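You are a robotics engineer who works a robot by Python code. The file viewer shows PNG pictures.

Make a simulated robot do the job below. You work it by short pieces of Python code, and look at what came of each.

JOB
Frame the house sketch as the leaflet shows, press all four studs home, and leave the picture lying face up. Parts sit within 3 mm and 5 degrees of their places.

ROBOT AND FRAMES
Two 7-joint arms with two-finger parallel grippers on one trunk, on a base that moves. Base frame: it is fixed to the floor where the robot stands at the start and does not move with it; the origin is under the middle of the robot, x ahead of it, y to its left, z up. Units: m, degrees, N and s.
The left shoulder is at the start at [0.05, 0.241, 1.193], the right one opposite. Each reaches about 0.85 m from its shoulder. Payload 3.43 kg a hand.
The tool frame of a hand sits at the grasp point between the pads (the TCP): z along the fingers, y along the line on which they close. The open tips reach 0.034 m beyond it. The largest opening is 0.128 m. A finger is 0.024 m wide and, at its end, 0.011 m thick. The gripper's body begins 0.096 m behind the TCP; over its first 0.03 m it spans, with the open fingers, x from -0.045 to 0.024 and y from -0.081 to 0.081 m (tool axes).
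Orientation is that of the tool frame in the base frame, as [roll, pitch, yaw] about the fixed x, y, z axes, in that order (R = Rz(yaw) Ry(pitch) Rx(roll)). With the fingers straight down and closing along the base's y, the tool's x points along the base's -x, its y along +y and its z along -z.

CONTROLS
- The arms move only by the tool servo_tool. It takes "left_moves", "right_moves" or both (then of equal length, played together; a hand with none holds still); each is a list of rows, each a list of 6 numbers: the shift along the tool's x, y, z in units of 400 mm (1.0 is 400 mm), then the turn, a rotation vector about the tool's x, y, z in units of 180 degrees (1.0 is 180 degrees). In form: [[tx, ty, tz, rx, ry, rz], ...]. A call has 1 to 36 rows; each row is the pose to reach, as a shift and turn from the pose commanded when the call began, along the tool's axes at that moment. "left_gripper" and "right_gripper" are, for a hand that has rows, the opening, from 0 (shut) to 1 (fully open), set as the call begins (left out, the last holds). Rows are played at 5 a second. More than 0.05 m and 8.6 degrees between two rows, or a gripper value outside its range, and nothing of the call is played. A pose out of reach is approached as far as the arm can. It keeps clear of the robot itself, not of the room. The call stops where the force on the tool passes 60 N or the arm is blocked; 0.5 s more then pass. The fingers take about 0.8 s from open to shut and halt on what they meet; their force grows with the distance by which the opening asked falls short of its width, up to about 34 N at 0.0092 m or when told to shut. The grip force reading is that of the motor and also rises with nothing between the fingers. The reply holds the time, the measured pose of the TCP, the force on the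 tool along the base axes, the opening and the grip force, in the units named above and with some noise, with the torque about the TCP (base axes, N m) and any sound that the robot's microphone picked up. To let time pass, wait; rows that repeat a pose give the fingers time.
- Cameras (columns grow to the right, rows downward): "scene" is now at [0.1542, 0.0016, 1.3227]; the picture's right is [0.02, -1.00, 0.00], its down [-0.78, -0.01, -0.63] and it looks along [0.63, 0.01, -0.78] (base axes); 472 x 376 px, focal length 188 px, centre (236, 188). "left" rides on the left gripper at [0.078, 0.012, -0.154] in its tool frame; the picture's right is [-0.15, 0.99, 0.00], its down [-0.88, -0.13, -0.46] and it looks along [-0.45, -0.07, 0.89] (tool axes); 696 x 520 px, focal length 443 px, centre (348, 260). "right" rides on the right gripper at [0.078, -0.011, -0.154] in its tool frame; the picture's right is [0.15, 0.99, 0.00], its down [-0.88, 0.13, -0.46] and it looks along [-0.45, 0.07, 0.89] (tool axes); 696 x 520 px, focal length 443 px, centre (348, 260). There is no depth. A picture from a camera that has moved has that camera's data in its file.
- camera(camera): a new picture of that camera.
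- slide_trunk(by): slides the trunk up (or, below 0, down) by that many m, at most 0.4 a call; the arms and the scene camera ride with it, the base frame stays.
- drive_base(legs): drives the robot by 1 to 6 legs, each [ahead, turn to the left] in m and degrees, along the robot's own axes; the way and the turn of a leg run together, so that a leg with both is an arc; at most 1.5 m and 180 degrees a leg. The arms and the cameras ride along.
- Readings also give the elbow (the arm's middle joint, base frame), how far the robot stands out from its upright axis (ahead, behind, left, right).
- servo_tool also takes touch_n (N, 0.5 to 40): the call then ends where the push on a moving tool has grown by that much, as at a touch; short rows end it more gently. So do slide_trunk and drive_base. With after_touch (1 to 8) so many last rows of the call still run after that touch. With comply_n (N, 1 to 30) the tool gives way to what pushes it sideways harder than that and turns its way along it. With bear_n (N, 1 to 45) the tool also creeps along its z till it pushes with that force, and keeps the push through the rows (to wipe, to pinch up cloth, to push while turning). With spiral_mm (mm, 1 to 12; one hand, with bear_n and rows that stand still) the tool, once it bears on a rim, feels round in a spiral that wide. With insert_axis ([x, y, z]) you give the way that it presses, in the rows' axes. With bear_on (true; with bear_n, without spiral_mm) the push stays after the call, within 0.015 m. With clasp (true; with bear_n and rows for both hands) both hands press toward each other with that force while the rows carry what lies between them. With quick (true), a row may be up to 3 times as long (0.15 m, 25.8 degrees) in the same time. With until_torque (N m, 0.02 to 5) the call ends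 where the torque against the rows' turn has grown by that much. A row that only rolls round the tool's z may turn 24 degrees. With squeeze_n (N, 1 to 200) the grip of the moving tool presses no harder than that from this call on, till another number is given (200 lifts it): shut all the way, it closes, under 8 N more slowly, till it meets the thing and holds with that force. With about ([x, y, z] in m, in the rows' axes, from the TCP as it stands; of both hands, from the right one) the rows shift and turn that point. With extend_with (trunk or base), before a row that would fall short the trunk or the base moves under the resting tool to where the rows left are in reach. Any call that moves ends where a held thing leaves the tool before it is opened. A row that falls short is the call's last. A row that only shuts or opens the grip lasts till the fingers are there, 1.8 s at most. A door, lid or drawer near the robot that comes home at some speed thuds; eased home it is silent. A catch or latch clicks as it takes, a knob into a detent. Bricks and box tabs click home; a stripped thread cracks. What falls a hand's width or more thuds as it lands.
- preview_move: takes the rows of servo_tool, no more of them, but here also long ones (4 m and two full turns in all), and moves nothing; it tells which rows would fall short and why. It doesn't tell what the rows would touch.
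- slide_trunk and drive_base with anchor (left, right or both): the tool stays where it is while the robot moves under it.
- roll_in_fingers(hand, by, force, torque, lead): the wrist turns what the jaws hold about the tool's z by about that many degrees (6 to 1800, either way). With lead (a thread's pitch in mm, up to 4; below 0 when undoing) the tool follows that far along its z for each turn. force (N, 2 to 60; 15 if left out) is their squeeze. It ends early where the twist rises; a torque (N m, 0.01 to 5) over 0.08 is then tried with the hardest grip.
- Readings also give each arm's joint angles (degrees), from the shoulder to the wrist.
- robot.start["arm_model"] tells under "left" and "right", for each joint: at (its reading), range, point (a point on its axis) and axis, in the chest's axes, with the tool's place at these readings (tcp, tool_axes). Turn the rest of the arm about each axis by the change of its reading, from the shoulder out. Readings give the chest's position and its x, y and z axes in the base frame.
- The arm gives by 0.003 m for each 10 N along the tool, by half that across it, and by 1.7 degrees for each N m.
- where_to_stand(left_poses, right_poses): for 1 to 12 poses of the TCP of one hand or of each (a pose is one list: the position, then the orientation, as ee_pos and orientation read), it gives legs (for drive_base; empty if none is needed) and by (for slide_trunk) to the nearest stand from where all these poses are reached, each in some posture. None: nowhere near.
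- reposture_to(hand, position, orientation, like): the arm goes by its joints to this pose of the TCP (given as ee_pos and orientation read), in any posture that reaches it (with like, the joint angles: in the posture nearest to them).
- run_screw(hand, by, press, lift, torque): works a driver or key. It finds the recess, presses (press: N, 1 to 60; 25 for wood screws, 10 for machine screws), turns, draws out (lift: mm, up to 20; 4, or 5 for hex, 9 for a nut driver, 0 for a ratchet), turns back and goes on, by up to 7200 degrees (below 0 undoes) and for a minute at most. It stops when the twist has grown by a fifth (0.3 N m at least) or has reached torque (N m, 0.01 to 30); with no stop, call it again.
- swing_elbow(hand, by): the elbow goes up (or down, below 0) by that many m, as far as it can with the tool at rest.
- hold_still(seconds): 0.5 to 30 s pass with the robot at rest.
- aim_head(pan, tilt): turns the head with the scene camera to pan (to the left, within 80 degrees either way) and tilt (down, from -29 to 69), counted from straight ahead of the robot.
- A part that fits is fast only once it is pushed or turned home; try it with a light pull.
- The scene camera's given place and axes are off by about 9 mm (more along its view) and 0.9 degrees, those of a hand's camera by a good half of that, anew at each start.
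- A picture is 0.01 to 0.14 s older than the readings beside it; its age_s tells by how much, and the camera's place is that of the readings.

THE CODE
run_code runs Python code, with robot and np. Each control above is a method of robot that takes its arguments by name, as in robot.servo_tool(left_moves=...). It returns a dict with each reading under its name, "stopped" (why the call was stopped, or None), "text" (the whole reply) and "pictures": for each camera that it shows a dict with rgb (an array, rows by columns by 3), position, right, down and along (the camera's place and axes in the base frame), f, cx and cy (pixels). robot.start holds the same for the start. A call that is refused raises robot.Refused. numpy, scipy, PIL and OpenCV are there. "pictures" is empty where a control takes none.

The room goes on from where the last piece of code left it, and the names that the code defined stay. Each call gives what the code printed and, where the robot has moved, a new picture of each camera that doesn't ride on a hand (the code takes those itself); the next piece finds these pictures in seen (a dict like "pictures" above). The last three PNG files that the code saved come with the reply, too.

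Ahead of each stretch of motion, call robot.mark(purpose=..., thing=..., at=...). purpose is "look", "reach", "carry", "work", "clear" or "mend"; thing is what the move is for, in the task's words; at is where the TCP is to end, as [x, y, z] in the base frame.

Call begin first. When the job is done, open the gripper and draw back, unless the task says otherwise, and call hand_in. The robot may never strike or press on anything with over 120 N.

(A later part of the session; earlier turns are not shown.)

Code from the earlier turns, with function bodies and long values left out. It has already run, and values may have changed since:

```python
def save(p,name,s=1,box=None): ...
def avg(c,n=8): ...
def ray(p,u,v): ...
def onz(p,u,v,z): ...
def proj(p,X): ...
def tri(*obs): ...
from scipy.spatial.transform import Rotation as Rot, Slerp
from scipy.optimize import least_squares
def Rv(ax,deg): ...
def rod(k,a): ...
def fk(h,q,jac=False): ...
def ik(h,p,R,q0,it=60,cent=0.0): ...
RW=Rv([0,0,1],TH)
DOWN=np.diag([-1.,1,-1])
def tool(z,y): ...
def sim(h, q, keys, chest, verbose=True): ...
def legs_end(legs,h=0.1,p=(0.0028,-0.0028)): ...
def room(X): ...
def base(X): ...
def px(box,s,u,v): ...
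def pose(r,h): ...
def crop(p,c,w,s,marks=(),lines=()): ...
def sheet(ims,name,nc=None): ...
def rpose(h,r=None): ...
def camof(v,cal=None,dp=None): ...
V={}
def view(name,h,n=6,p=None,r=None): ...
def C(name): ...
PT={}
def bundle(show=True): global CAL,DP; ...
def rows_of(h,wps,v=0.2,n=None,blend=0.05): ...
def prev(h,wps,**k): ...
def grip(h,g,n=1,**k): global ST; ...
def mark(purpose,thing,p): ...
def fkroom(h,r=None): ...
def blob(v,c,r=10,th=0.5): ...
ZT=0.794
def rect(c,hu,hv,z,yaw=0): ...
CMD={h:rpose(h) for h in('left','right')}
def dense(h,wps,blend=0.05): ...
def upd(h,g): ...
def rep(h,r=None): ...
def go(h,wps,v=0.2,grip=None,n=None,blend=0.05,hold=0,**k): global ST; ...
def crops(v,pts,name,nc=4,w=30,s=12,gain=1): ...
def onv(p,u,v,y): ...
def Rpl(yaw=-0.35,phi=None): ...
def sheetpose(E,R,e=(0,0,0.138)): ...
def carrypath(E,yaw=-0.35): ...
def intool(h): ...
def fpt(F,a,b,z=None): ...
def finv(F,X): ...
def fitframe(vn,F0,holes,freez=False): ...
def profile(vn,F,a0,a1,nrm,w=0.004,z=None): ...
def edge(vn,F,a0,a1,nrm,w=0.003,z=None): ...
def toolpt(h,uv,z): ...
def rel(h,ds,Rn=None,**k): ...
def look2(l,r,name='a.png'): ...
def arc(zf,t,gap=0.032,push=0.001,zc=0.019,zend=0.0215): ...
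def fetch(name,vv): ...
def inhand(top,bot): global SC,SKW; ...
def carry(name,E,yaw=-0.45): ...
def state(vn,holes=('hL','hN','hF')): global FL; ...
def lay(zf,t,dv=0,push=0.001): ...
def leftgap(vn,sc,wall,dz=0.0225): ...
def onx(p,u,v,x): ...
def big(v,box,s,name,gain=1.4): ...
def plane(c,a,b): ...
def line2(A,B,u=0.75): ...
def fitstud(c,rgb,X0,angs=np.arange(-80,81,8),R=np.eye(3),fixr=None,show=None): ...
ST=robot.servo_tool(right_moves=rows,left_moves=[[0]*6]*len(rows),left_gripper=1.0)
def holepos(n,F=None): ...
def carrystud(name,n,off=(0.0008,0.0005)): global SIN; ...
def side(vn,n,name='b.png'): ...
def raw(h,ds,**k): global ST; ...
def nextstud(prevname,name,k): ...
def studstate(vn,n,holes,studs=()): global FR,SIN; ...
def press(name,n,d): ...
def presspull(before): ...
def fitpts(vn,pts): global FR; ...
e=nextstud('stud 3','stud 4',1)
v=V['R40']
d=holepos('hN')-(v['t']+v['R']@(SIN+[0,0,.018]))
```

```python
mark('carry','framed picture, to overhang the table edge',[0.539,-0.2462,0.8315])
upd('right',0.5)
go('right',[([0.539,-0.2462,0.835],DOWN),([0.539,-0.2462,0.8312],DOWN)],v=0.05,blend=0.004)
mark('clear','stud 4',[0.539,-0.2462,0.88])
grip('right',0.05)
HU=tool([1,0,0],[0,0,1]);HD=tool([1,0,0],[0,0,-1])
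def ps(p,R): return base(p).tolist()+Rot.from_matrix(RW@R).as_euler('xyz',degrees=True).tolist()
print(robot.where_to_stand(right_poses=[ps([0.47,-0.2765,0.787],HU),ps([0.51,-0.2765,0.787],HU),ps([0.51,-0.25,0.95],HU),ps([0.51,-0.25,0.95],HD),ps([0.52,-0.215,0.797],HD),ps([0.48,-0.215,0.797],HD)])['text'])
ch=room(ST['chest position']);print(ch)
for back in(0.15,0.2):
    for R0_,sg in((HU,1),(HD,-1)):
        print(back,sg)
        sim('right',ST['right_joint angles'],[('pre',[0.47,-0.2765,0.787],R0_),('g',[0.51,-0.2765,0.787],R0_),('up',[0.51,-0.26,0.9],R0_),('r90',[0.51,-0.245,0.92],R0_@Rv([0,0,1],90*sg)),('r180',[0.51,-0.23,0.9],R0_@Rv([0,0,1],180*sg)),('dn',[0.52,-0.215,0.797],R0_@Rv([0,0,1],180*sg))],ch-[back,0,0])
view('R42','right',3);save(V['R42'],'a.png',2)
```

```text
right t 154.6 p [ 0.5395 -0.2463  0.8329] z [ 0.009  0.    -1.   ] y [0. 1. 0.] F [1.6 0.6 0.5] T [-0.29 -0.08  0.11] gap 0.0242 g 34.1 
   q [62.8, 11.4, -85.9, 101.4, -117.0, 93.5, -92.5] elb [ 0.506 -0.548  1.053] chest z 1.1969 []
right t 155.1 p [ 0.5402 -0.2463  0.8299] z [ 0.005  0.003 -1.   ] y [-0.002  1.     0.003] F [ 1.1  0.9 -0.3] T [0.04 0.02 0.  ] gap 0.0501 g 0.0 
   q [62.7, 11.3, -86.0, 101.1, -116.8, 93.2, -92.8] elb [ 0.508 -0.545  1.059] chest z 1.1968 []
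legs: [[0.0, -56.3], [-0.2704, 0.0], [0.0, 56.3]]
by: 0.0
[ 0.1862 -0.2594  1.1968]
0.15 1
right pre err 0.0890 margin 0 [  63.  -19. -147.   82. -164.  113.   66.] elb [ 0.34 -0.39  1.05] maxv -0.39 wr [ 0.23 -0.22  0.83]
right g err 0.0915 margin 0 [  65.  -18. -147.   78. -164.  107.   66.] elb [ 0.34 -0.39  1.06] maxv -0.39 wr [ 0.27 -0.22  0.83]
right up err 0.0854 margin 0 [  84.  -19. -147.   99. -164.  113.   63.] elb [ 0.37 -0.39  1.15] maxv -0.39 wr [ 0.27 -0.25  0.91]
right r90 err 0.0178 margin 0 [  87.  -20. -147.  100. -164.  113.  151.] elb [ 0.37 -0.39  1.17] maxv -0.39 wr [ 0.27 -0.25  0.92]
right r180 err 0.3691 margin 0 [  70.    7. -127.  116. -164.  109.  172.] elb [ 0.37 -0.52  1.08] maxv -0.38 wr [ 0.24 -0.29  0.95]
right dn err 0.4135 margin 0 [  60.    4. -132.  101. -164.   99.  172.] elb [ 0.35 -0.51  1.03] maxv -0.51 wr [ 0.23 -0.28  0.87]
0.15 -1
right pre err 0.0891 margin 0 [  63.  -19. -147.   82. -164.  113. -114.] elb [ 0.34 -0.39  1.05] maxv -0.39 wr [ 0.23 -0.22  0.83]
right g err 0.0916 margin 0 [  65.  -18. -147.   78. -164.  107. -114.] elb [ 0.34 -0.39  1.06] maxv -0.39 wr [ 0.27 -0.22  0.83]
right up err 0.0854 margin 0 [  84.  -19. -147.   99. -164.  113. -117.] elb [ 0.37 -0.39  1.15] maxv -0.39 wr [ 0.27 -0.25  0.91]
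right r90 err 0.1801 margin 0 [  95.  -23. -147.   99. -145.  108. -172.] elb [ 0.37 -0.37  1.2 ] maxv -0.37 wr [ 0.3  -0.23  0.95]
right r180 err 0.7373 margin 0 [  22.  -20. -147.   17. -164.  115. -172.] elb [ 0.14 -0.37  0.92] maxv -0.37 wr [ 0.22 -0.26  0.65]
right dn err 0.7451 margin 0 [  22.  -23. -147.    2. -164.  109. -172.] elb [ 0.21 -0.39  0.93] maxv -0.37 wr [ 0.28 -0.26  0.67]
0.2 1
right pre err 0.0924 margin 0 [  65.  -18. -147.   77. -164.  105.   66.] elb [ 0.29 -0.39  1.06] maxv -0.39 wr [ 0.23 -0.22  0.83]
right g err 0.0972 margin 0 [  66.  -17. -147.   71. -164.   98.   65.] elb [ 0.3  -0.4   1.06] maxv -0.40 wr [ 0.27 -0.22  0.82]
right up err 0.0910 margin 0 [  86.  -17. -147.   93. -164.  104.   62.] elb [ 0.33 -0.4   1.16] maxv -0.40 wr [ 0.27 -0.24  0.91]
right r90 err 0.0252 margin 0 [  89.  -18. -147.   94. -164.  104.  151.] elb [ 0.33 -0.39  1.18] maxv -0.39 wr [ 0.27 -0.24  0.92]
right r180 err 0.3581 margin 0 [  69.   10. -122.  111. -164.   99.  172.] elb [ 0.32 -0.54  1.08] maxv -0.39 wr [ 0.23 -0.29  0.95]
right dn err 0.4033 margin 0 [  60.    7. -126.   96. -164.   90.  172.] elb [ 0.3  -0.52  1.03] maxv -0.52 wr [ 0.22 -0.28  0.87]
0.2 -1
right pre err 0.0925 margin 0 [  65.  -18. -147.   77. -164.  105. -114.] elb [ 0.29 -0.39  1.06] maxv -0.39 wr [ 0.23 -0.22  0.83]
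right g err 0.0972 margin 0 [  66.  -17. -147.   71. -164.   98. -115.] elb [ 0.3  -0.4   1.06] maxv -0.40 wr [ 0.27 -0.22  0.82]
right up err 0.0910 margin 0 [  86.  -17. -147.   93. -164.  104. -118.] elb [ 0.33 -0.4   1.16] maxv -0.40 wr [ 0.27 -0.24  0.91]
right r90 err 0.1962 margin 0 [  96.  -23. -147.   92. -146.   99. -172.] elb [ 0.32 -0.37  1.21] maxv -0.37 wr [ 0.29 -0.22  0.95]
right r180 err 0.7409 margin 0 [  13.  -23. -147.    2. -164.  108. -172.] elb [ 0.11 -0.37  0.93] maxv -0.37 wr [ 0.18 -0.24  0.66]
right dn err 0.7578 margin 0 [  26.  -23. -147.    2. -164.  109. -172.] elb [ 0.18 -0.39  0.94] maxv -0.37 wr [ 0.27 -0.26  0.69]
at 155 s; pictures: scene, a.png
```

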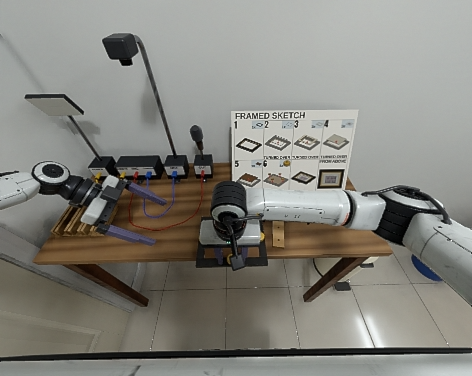

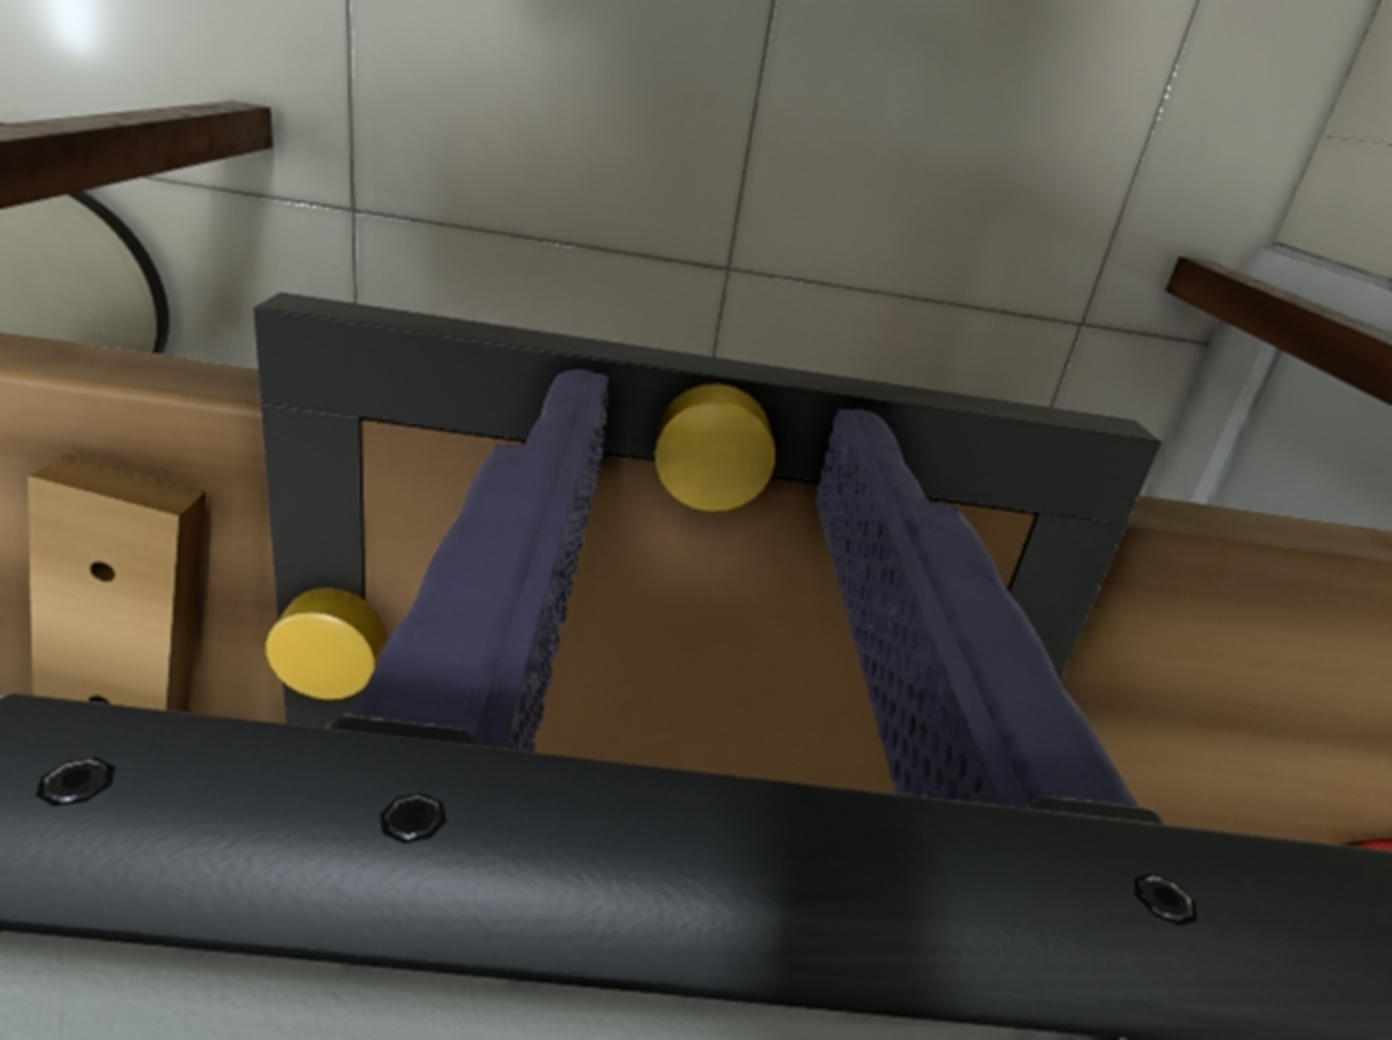

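```python
FR=np.array([0.607,-0.2462,-0.3])
fitpts('R42',[((-.0603,-.0803),np.array([359,418])/2),((-.0603,.0803),np.array([1038,512])/2),((-.0823,-.1023),np.array([254,306])/2),((-.0823,.1023),np.array([1159,441])/2)])
print('edge',[onz(C('R42'),u/2,w/2,0.7805)[:2] for u,w in[(10,380),(250,412),(1140,532),(1380,560)]])
for back,dz in((0.25,0),(0.3,0),(0.3,0.1),(0.36,0.1)):
    for R0_,sg in((HU,1),(HU,-1)):
        print(back,dz,sg)
        sim('left',ST['left_joint angles'],[('pre',[0.47,-0.2165,0.787],R0_),('g',[0.51,-0.2165,0.787],R0_),('up',[0.51,-0.22,0.9],R0_),('r90',[0.51,-0.23,0.92],R0_@Rv([0,0,1],90*sg)),('r180',[0.51,-0.25,0.9],R0_@Rv([0,0,1],180*sg)),('dn',[0.52,-0.27,0.797],R0_@Rv([0,0,1],180*sg)),('push',[0.54,-0.24,0.82],R0_@Rv([0,0,1],180*sg))],ch-[back,0,dz])
print(robot.where_to_stand(left_poses=[ps([0.47,-0.2165,0.787],HU),ps([0.51,-0.2165,0.787],HU),ps([0.51,-0.22,0.93],HU),ps([0.51,-0.25,0.93],HD),ps([0.52,-0.27,0.797],HD),ps([0.49,-0.27,0.797],HD),ps([0.54,-0.24,0.82],HD)])['text'])
```

```text
[ 0.6078 -0.2469 -0.0858] [-0.23 -0.28  0.08  0.24  0.2  -0.75 -0.05  0.79]
edge [array([ 0.5563, -0.4131]), array([ 0.556 , -0.3574]), array([ 0.5552, -0.1317]), array([ 0.5537, -0.0657])]
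0.25 0 1
left pre err 0.0000 margin 29 [ 21.  11. -73.  72. -76. -64.  23.] elb [0.1  0.02 0.91] maxv 0.26 wr [ 0.23 -0.22  0.79]
left g err 0.0000 margin 31 [ 24.   8. -70.  64. -76. -60.  26.] elb [0.12 0.01 0.92] maxv 0.02 wr [ 0.27 -0.22  0.79]
left up err 0.0000 margin 32 [ 24.  13. -64.  90. -63. -61.   1.] elb [0.12 0.04 0.92] maxv 0.04 wr [ 0.27 -0.22  0.9 ]
left r90 err 0.0000 margin 37 [ 33.  15. -73.  92. -55. -69. -88.] elb [0.16 0.05 0.94] maxv 0.05 wr [ 0.27 -0.23  0.92]
left r180 err 0.0000 margin 17 [  60.   10. -111.   86.  -32.  -89. -155.] elb [0.25 0.02 1.04] maxv 0.04 wr [ 0.27 -0.25  0.9 ]
left dn err 0.0000 margin 20 [  46.   -1. -108.   55.  -43.  -77. -145.] elb [ 0.2  -0.04  0.98] maxv 0.01 wr [ 0.28 -0.27  0.8 ]
left push err 0.0000 margin 23 [  50.    5. -107.   63.  -41.  -76. -146.] elb [ 0.22 -0.01  0.99] maxv -0.01 wr [ 0.3  -0.24  0.82]
0.25 0 -1
left pre err 0.0000 margin 29 [ 21.  11. -73.  72. -76. -64.  23.] elb [0.1  0.02 0.91] maxv 0.26 wr [ 0.23 -0.22  0.79]
left g err 0.0000 margin 31 [ 24.   8. -70.  64. -76. -60.  26.] elb [0.12 0.01 0.92] maxv 0.02 wr [ 0.27 -0.22  0.79]
left up err 0.0000 margin 32 [ 24.  13. -64.  90. -63. -61.   1.] elb [0.12 0.04 0.92] maxv 0.04 wr [ 0.27 -0.22  0.9 ]
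left r90 err 0.0000 margin 31 [ 17.   8. -53.  92. -67. -54.  82.] elb [0.09 0.01 0.9 ] maxv 0.03 wr [ 0.27 -0.23  0.92]
left r180 err 0.0010 margin 0 [  7.  -5. -39.  86. -83. -40. 172.] elb [ 0.04 -0.06  0.89] maxv 0.00 wr [ 0.27 -0.25  0.9 ]
left dn err 0.1665 margin 0 [ 20.  -5. -56.  56. -90. -53. 172.] elb [ 0.1  -0.06  0.91] maxv -0.05 wr [ 0.28 -0.27  0.8 ]
left push err 0.1640 margin 0 [ 18.  -1. -49.  63. -90. -46. 172.] elb [ 0.1  -0.04  0.91] maxv -0.04 wr [ 0.3  -0.24  0.82]
0.3 0 1
left pre err 0.0000 margin 30 [ 26.   7. -71.  62. -76. -59.  27.] elb [0.08 0.   0.92] maxv 0.26 wr [ 0.23 -0.22  0.79]
left g err 0.0000 margin 27 [ 31.   4. -72.  51. -75. -56.  32.] elb [ 0.1  -0.02  0.93] maxv 0.00 wr [ 0.27 -0.22  0.79]
left up err 0.0000 margin 28 [ 32.  12. -66.  80. -59. -58.   5.] elb [0.11 0.03 0.94] maxv 0.03 wr [ 0.27 -0.22  0.9 ]
left r90 err 0.0000 margin 35 [ 42.  14. -77.  82. -49. -67. -82.] elb [0.14 0.04 0.97] maxv 0.04 wr [ 0.27 -0.23  0.92]
left r180 err 0.0000 margin 20 [  63.    7. -111.   76.  -29.  -81. -152.] elb [0.21 0.   1.05] maxv 0.03 wr [ 0.27 -0.25  0.9 ]
left dn err 0.0000 margin 17 [  46.   -6. -104.   40.  -45.  -67. -140.] elb [ 0.15 -0.07  0.98] maxv -0.00 wr [ 0.28 -0.27  0.8 ]
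left push err 0.0000 margin 17 [  49.    1. -102.   49.  -44.  -66. -143.] elb [ 0.17 -0.03  0.99] maxv -0.03 wr [ 0.3  -0.24  0.82]
0.3 0 -1
left pre err 0.0000 margin 30 [ 26.   7. -71.  62. -76. -59.  27.] elb [0.08 0.   0.92] maxv 0.26 wr [ 0.23 -0.22  0.79]
left g err 0.0000 margin 27 [ 31.   4. -72.  51. -75. -56.  32.] elb [ 0.1  -0.02  0.93] maxv 0.00 wr [ 0.27 -0.22  0.79]
left up err 0.0000 margin 28 [ 32.  12. -66.  80. -59. -58.   5.] elb [0.11 0.03 0.94] maxv 0.03 wr [ 0.27 -0.22  0.9 ]
left r90 err 0.0000 margin 29 [ 26.   6. -54.  82. -63. -52.  86.] elb [0.08 0.   0.92] maxv 0.02 wr [ 0.27 -0.23  0.92]
left r180 err 0.0174 margin 0 [ 14.  -9. -34.  76. -86. -35. 172.] elb [ 0.03 -0.08  0.91] maxv -0.00 wr [ 0.27 -0.25  0.9 ]
left dn err 0.2100 margin 0 [ 29.  -9. -57.  40. -90. -51. 172.] elb [ 0.09 -0.08  0.94] maxv -0.07 wr [ 0.28 -0.27  0.8 ]
left push err 0.2070 margin 0 [ 28.  -5. -50.  49. -90. -45. 172.] elb [ 0.09 -0.06  0.93] maxv -0.06 wr [ 0.3  -0.24  0.82]
0.3 0.1 1
left pre err 0.0000 margin 27 [ 35.  16. -77.  86. -56. -68.  10.] elb [0.11 0.05 0.85] maxv 0.26 wr [ 0.23 -0.22  0.79]
left g err 0.0000 margin 36 [ 34.  13. -70.  78. -58. -60.  10.] elb [0.11 0.03 0.85] maxv 0.05 wr [ 0.27 -0.22  0.79]
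left up err 0.0000 margin 36 [ 38.  14. -63.  95. -45. -64. -12.] elb [0.13 0.04 0.86] maxv 0.04 wr [ 0.27 -0.22  0.9 ]
left r90 err 0.0000 margin 38 [ 52.  17. -77.  96. -35. -74. -94.] elb [0.18 0.05 0.91] maxv 0.05 wr [ 0.27 -0.23  0.92]
left r180 err 0.0000 margin 22 [  83.    8. -119.   91.  -10.  -88. -150.] elb [0.24 0.01 1.05] maxv 0.05 wr [ 0.27 -0.25  0.9 ]
left dn err 0.0000 margin 23 [  66.    2. -116.   70.  -23.  -80. -147.] elb [ 0.22 -0.03  0.96] maxv 0.00 wr [ 0.28 -0.27  0.8 ]
left push err 0.0000 margin 24 [  70.    7. -116.   74.  -21.  -78. -147.] elb [0.22 0.   0.98] maxv 0.00 wr [ 0.3  -0.24  0.82]
0.3 0.1 -1
left pre err 0.0000 margin 27 [ 35.  16. -77.  86. -56. -68.  10.] elb [0.11 0.05 0.85] maxv 0.26 wr [ 0.23 -0.22  0.79]
left g err 0.0000 margin 36 [ 34.  13. -70.  78. -58. -60.  10.] elb [0.11 0.03 0.85] maxv 0.05 wr [ 0.27 -0.22  0.79]
left up err 0.0000 margin 36 [ 38.  14. -63.  95. -45. -64. -12.] elb [0.13 0.04 0.86] maxv 0.04 wr [ 0.27 -0.22  0.9 ]
left r90 err 0.0000 margin 27 [ 28.   4. -47.  96. -50. -55.  64.] elb [ 0.09 -0.01  0.83] maxv 0.04 wr [ 0.27 -0.23  0.92]
left r180 err 0.0000 margin 14 [ 18.  -9. -35.  91. -61. -42. 148.] elb [ 0.04 -0.08  0.81] maxv -0.01 wr [ 0.27 -0.25  0.9 ]
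left dn err 0.0375 margin 0 [ 18. -11. -36.  70. -88. -37. 172.] elb [ 0.04 -0.09  0.81] maxv -0.08 wr [ 0.28 -0.27  0.8 ]
left push err 0.0340 margin 0 [ 18. -10. -30.  74. -81. -32. 171.] elb [ 0.05 -0.08  0.81] maxv -0.08 wr [ 0.3  -0.24  0.82]
0.36 0.1 1
left pre err 0.0000 margin 33 [ 40.  12. -75.  73. -55. -60.  14.] elb [0.08 0.03 0.86] maxv 0.26 wr [ 0.23 -0.22  0.79]
left g err 0.0000 margin 31 [ 42.   8. -72.  63. -57. -54.  17.] elb [0.09 0.   0.87] maxv 0.03 wr [ 0.27 -0.22  0.79]
left up err 0.0000 margin 31 [ 47.  12. -66.  82. -41. -59.  -5.] elb [0.11 0.03 0.89] maxv 0.03 wr [ 0.27 -0.22  0.9 ]
left r90 err 0.0000 margin 36 [ 61.  14. -84.  83. -29. -68. -85.] elb [0.15 0.04 0.95] maxv 0.04 wr [ 0.27 -0.23  0.92]
left r180 err 0.0000 margin 22 [  83.    6. -118.   78.   -9.  -76. -150.] elb [ 0.18 -0.    1.05] maxv 0.04 wr [ 0.27 -0.25  0.9 ]
left dn err 0.0000 margin 20 [  64.   -3. -112.   52.  -25.  -67. -146.] elb [ 0.15 -0.05  0.96] maxv -0.01 wr [ 0.28 -0.27  0.8 ]
left push err 0.0000 margin 21 [  68.    2. -112.   57.  -23.  -65. -146.] elb [ 0.16 -0.02  0.97] maxv -0.02 wr [ 0.3  -0.24  0.82]
0.36 0.1 -1
left pre err 0.0000 margin 33 [ 40.  12. -75.  73. -55. -60.  14.] elb [0.08 0.03 0.86] maxv 0.26 wr [ 0.23 -0.22  0.79]
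left g err 0.0000 margin 31 [ 42.   8. -72.  63. -57. -54.  17.] elb [0.09 0.   0.87] maxv 0.03 wr [ 0.27 -0.22  0.79]
left up err 0.0000 margin 31 [ 47.  12. -66.  82. -41. -59.  -5.] elb [0.11 0.03 0.89] maxv 0.03 wr [ 0.27 -0.22  0.9 ]
left r90 err 0.0000 margin 27 [ 38.   4. -49.  83. -47. -51.  71.] elb [ 0.08 -0.01  0.86] maxv 0.03 wr [ 0.27 -0.23  0.92]
left r180 err 0.0000 margin 12 [ 27. -11. -31.  78. -62. -37. 152.] elb [ 0.03 -0.09  0.84] maxv -0.02 wr [ 0.27 -0.25  0.9 ]
left dn err 0.0928 margin 0 [ 31. -13. -36.  52. -89. -37. 172.] elb [ 0.04 -0.1   0.85] maxv -0.09 wr [ 0.28 -0.27  0.8 ]
left push err 0.0897 margin 0 [ 30. -13. -27.  57. -89. -29. 172.] elb [ 0.04 -0.09  0.85] maxv -0.09 wr [ 0.3  -0.24  0.82]
legs: [[0.0, -90.0], [0.225, 0.0], [0.0, 90.0]]
by: 0.0
at 155 s; pictures: scene
```

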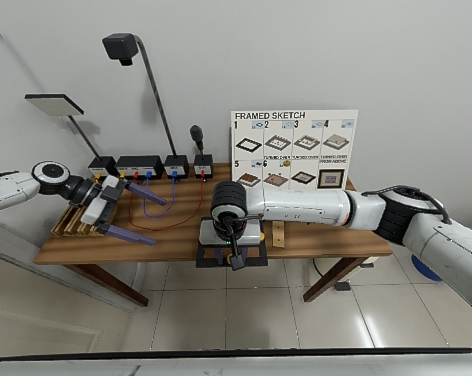

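```python
upd('right',0.6)
RP2=([0.66,-0.47,0.89],Rv([1,0,0],35)@DOWN)
W=[([0.54,-0.2463,0.885],DOWN),RP2];prev('right',W)
mark('clear','framed picture',RP2[0]);go('right',W)
mark('reach','framed picture, by its overhanging edge',[0.511,-0.2165,0.7875])
ST=robot.drive_base(legs=[[-0.25,0]]);rep('left');rep('right');print(ST['robot x, y, heading'],room(ST['chest position']))
CMD={h:rpose(h) for h in('left','right')}
W=[([0.455,-0.2165,0.7875],HU)];prev('left',W)
view('R43','right',3);save(V['R43'],'a.png',1.5)
```

```text
every row is in reach
right t 157.6 p [ 0.6578 -0.4713  0.8881] z [-0.001  0.575 -0.818] y [0.001 0.818 0.575] F [ 0.4 -0.2  0.5] T [0.02 0.03 0.  ] gap 0.0501 g 0.1 
   q [52.6, 54.2, -58.5, 91.8, -79.8, 73.2, -153.6] elb [ 0.394 -0.742  1.086] chest z 1.1971 []
left t 159.6 p [ 0.3953 -0.0011  0.864 ] z [ 0.003 -0.705 -0.71 ] y [1.    0.002 0.002] F [-0.1  0.9 -0.1] T [-0.   -0.01 -0.01] gap 0.128 g 0.1 
   q [67.6, 64.9, -89.8, 85.6, 130.7, -59.5, -89.6] elb [0.131 0.258 1.141] chest z 1.1983 []
right t 159.6 p [ 0.4103 -0.4646  0.8899] z [-0.002  0.574 -0.819] y [-0.     0.819  0.574] F [ 0.4  0.8 -0.5] T [-0.01 -0.01 -0.01] gap 0.0501 g 0.1 
   q [52.7, 54.1, -58.5, 91.8, -79.9, 73.3, -153.4] elb [ 0.146 -0.74   1.086] chest z 1.1983 []
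[-0.0143, -0.2623, 10.8] [-0.0627 -0.2558  1.1983]
every row is in reach
at 160 s; pictures: scene, a.png
```

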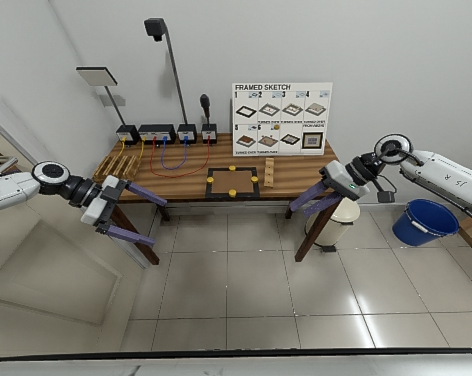

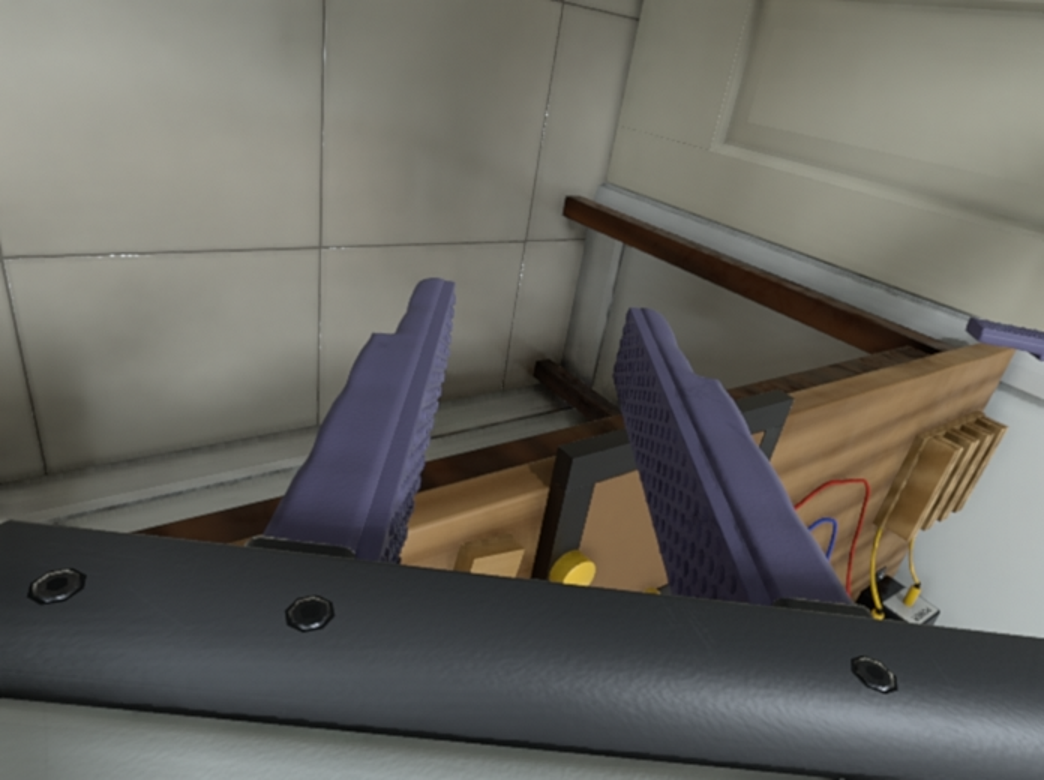

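```python
go('left',[([0.46,-0.2165,0.7875],HU)],grip=0.044,v=0.19)
view('L44','left');big('L44',None,2,'a.png',1.3)
```

```text
left t 163.6 p [ 0.46   -0.2156  0.7889] z [1.    0.002 0.002] y [-0.002 -0.     1.   ] F [-0.   0.3  0.5] T [-0.03 -0.01  0.02] gap 0.0444 g 0.0 
   q [24.6, 12.8, -81.3, 73.5, -69.7, -70.9, 24.0] elb [0.121 0.029 0.923] chest z 1.1983 []
at 164 s; pictures: scene, a.png
```

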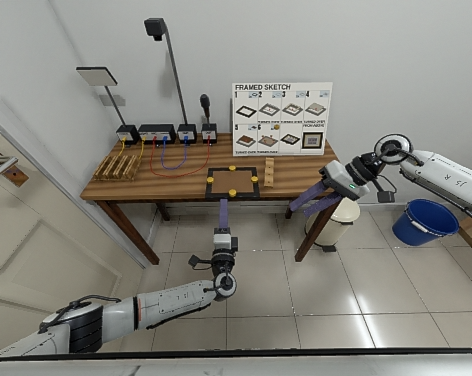

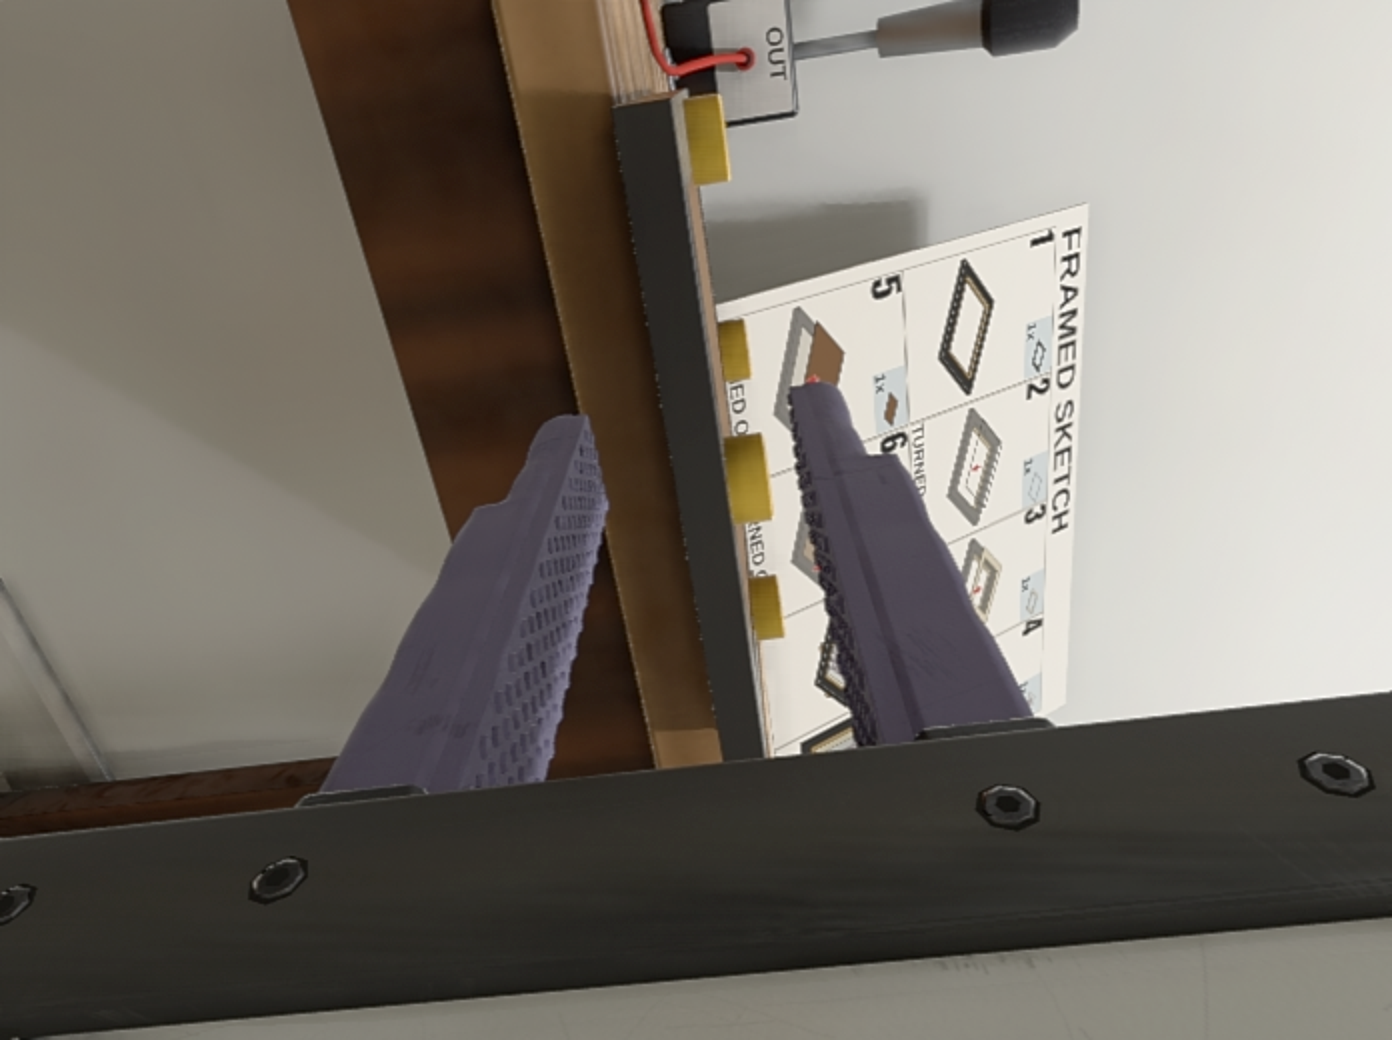

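```python
c=C('L44')
pts=[((-.0823,.1023,0),(672,97)),((-.0823,.1023,-.0135),(613,105)),((-.0675,0,.0102),(767,476)),((0,.0873,.0102),(726,137)),((.0675,0,.0102),(747,349)),((0,-.0873,.0102),(781,606))]
s=least_squares(lambda x:np.concatenate([proj(c,fpt(x,a,b,z=x[3]+z))-np.array(uv)/2 for (a,b,z),uv in pts]),np.r_[FR,ZT]);print(s.x,s.fun.round(1))
print('right cam',[onz(C('R43'),u/1.5,v/1.5,ZT) for u,v in[(571,457),(794,396),(596,484)]])
```

```text
[ 0.6065 -0.2453 -0.1223  0.7949] [ 0.8 -0.6  0.7  0.3 -0.3  0.4 -1.9  0.2  0.3 -0.3 -0.   0.1]
right cam [array([ 0.5227, -0.3501,  0.794 ]), array([ 0.5228, -0.1455,  0.794 ]), array([ 0.5473, -0.3258,  0.794 ])]
at 164 s; pictures: none, as the robot has not moved
```

```python
go('left',[([0.5115,-0.2155,0.788],HU)],v=0.08)
grip('left',0.0)
view('L45','left');big('L45',None,1.5,'a.png',1.3)
def Rr(a): return HU@Rv([0,0,1],a)
WF=[([0.5115,-0.2155,0.885],HU),([0.5115,-0.225,0.945],Rr(50)),([0.5115,-0.24,0.955],Rr(90)),([0.5115,-0.255,0.945],Rr(130)),([0.519,-0.27,0.885],Rr(180)),([0.519,-0.27,0.815],Rr(180))]
print(len(rows_of('left',WF,v=0.2)))
print(robot.preview_move(left_moves=rows_of('left',WF,n=36))['text'])
```

```text
left t 165.1 p [ 0.5124 -0.2133  0.7892] z [1.    0.002 0.002] y [-0.002 -0.     1.   ] F [ 0.1  0.5 -0.6] T [-0.02 -0.01 -0.01] gap 0.0444 g 0.0 
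   q [29.1, 9.6, -79.1, 64.5, -68.4, -65.2, 27.5] elb [0.145 0.016 0.929] chest z 1.1983 []
left t 166.4 p [ 0.5115 -0.2158  0.7889] z [ 1.     0.003 -0.005] y [0.005 0.002 1.   ] F [0.1 0.8 0.6] T [ 0.    0.07 -0.03] gap 0.0133 g 34.5 
   q [29.1, 9.5, -79.1, 64.5, -68.4, -65.1, 27.4] elb [0.145 0.016 0.929] chest z 1.1983 []
32
every row is in reach
at 166 s; pictures: scene, a.png
```

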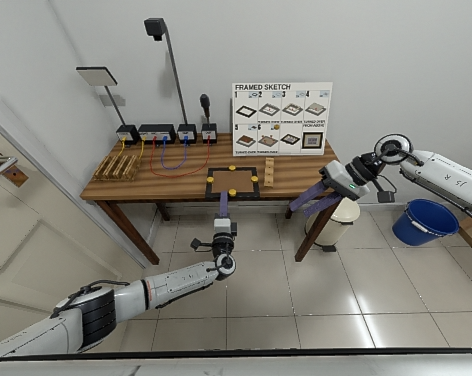

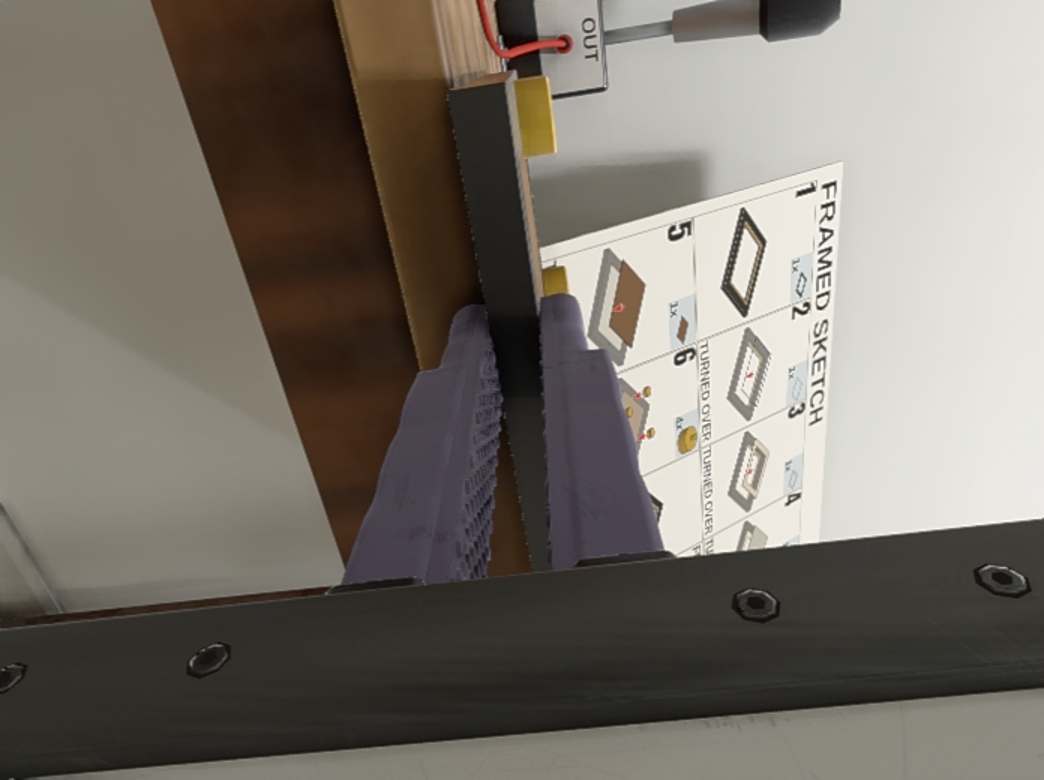

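```python
mark('carry','framed picture, turned face up',[0.519,-0.27,0.798])
go('left',WF[:2],v=0.15)
view('L46','left',3);big('L46',None,1.5,'a.png',1.3)
print(robot.preview_move(left_moves=rows_of('left',WF[2:],v=0.17))['text'])
```

```text
left t 169.8 p [ 0.5123 -0.2258  0.9445] z [ 1.    -0.002 -0.006] y [ 0.002 -0.764  0.645] F [-0.2 -1.  -3.4] T [ 0.04  0.33 -0.02] gap 0.0133 g 33.5 
   q [42.7, 18.5, -82.5, 96.7, -45.8, -76.9, -46.2] elb [0.193 0.06  0.977] chest z 1.198 []
every row is in reach
at 170 s; pictures: scene, a.png
```

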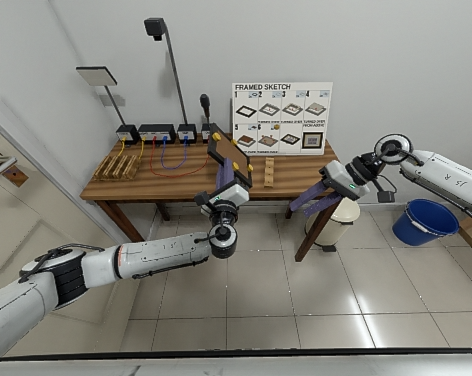

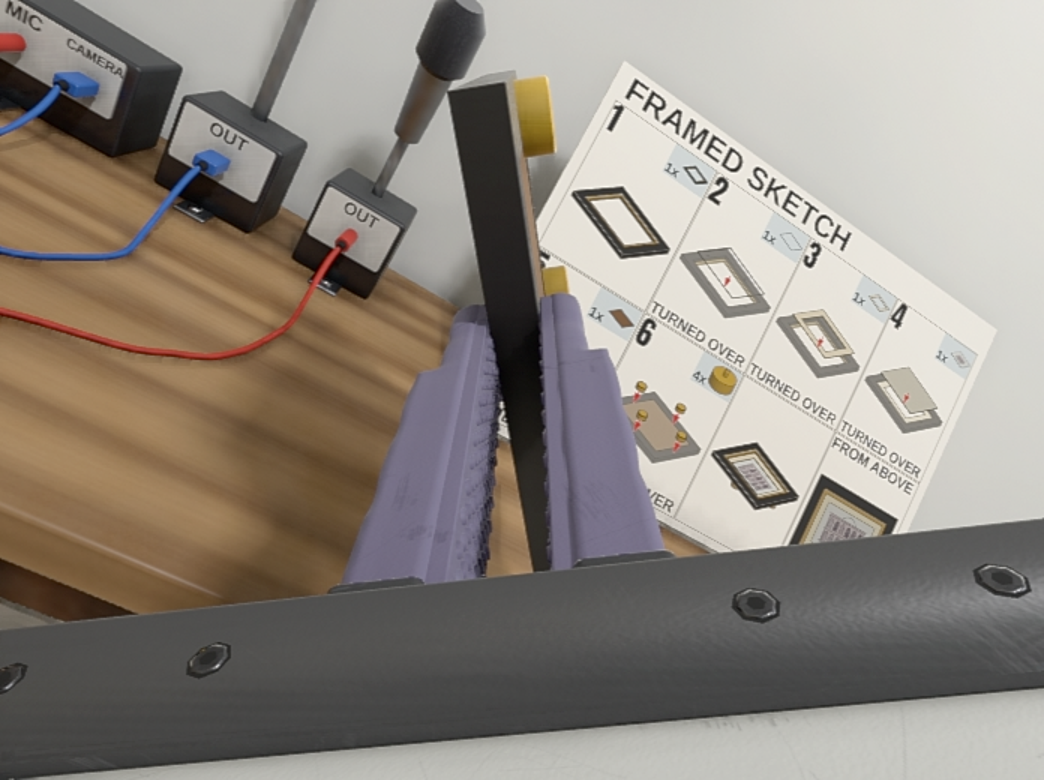

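```python
go('left',WF[2:],v=0.17)
view('L47','left',4);big('L47',None,2,'a.png',1.3);view('R47','right',3);save(V['R47'],'b.png',3,(250,170,696,430))
```

```text
left t 175.5 p [ 0.5191 -0.2703  0.8161] z [ 1.    -0.003 -0.002] y [-0.002 -0.003 -1.   ] F [ 0.5 -0.2 -2.9] T [-0.08  0.31  0.01] gap 0.0133 g 34.0 
   q [53.0, -0.9, -116.9, 61.8, -32.2, -82.8, -143.0] elb [ 0.23  -0.039  1.001] chest z 1.198 []
at 175 s; pictures: scene, a.png, b.png
```

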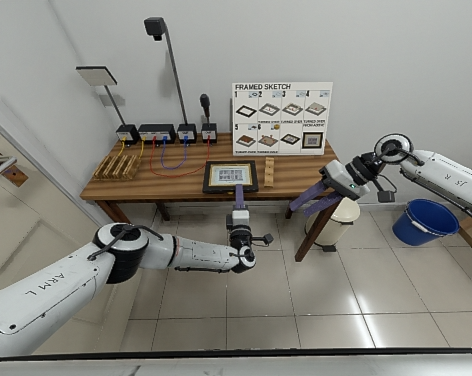

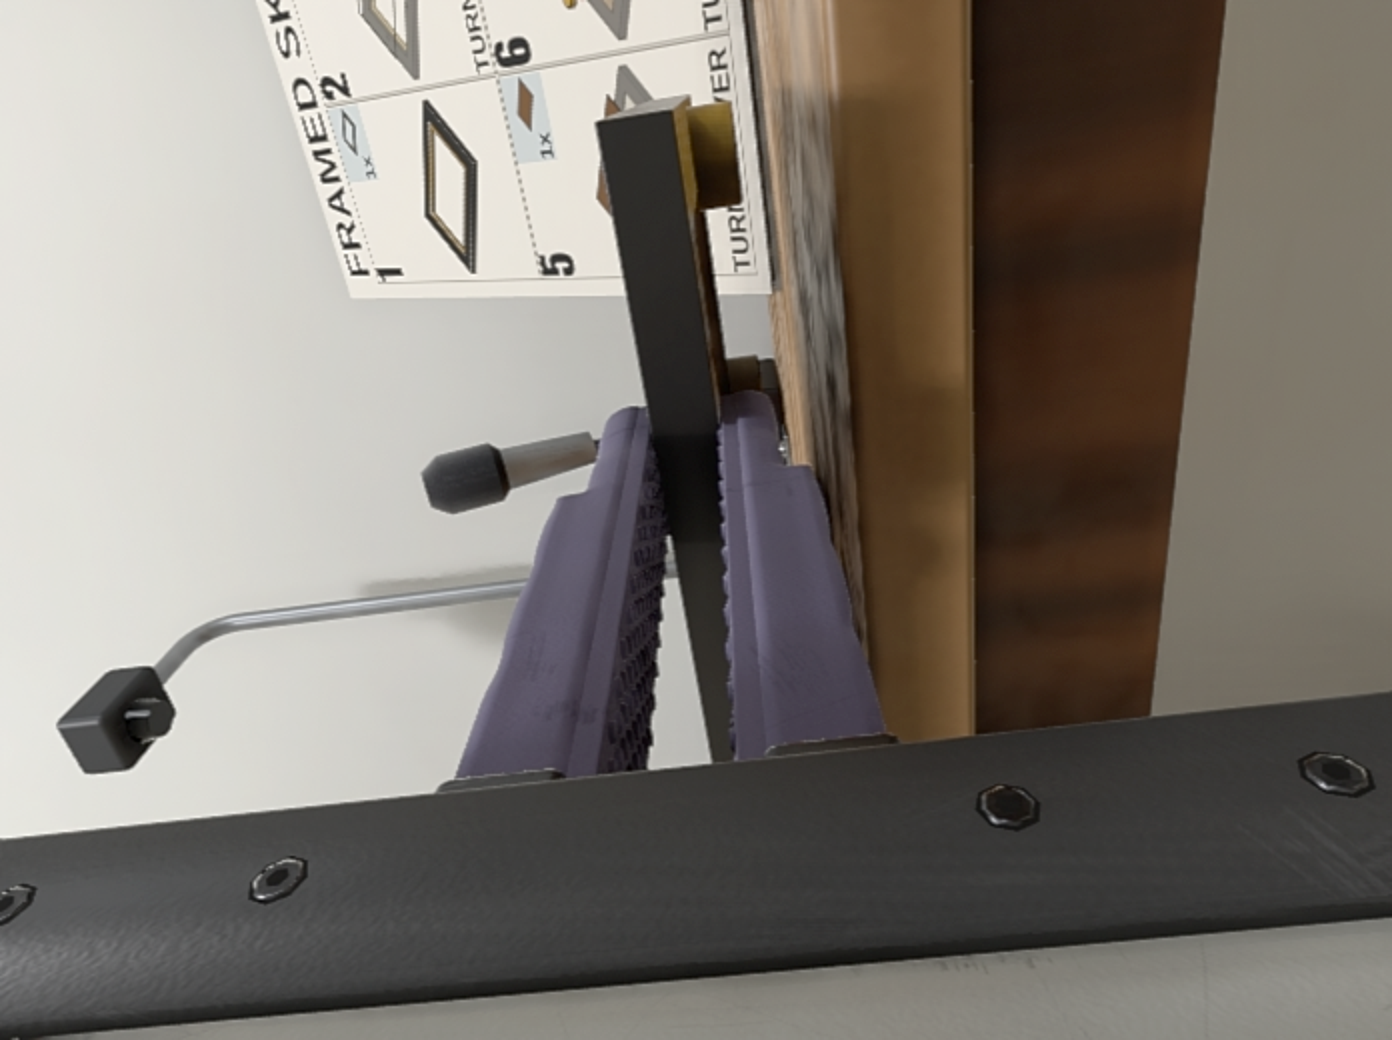

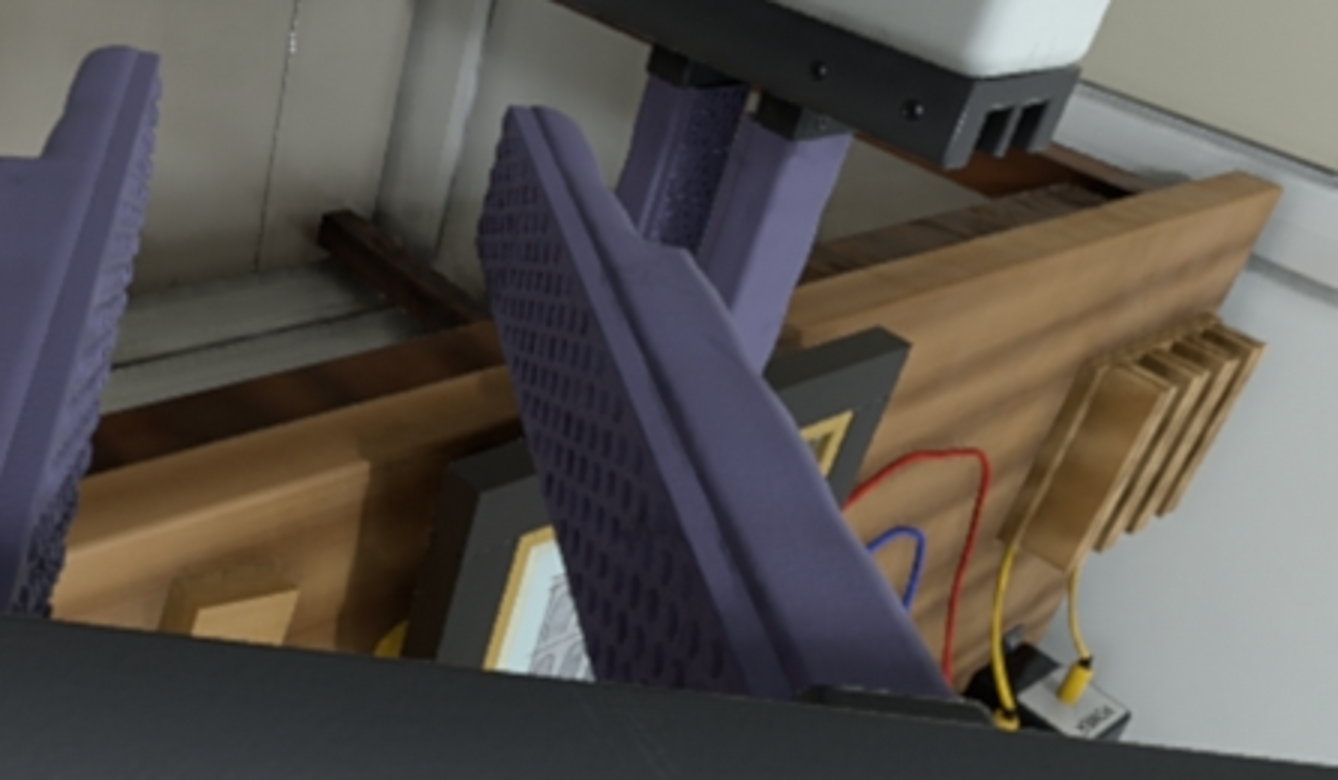

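```python
c=C('R47');b=(250,170)
print('edge',[onz(c,*px(b,3,*q),0.7805)[:2] for q in[(80,553),(355,466),(500,420),(1000,268),(1280,187)]])
print('frame',[onz(c,*px(b,3,*q),0.8222)[:2] for q in[(479,493),(911,345)]],[onz(c,*px(b,3,*q),0.8087)[:2] for q in[(448,461),(878,326)]])
print('strip',onz(c,*px(b,3,298,589),0.7935),PT['stB'])
o,d=ray(intool('left'),650/2,436/2);print('frame edge in tool',o+d*(0.012-o[0])/d[0])
big('L47',(300,185,400,285),9,'a.png',2.0)
```

```text
edge [array([ 0.5543, -0.4322]), array([ 0.5529, -0.3455]), array([ 0.5519, -0.2887]), array([0.5505, 0.0128]), array([0.5522, 0.3277])]
frame [array([ 0.5346, -0.3403]), array([ 0.5336, -0.1367])] [array([ 0.5337, -0.3396]), array([ 0.5337, -0.136 ])]
strip [ 0.5788 -0.3698  0.7935] [ 0.5799 -0.37    0.7933]
frame edge in tool [ 0.012  -0.007   0.0145]
at 175 s; pictures: a.png
```

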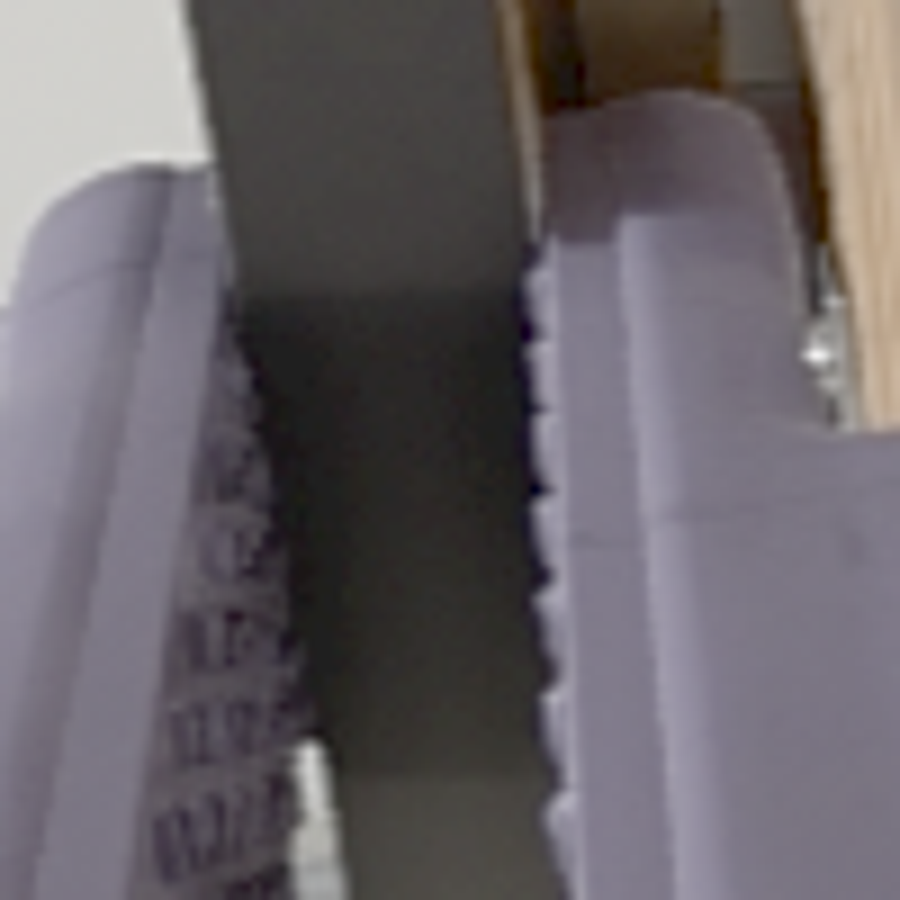

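```python
go('left',[([0.516,-0.27,0.808],Rr(180)),([0.516,-0.27,0.7965],Rr(180))],n=7,blend=0.004,touch_n=4)
view('L48','left',3);big('L48',None,2,'a.png',1.4)
```

```text
left t 177.8 p [ 0.5156 -0.2706  0.799 ] z [ 1.    -0.002  0.005] y [ 0.005  0.005 -1.   ] F [ 0.  -0.3  1.4] T [0.01 0.14 0.  ] gap 0.0133 g 34.2 
   q [50.4, -2.8, -117.8, 56.4, -33.6, -81.8, -140.7] elb [ 0.221 -0.05   0.996] chest z 1.198 ["stopped in row 7 (left hand): the force on the tool changed by as much as was asked; the commanded pose now lies on the row's line, as far along as the tool got"]
at 178 s; pictures: scene, a.png
```

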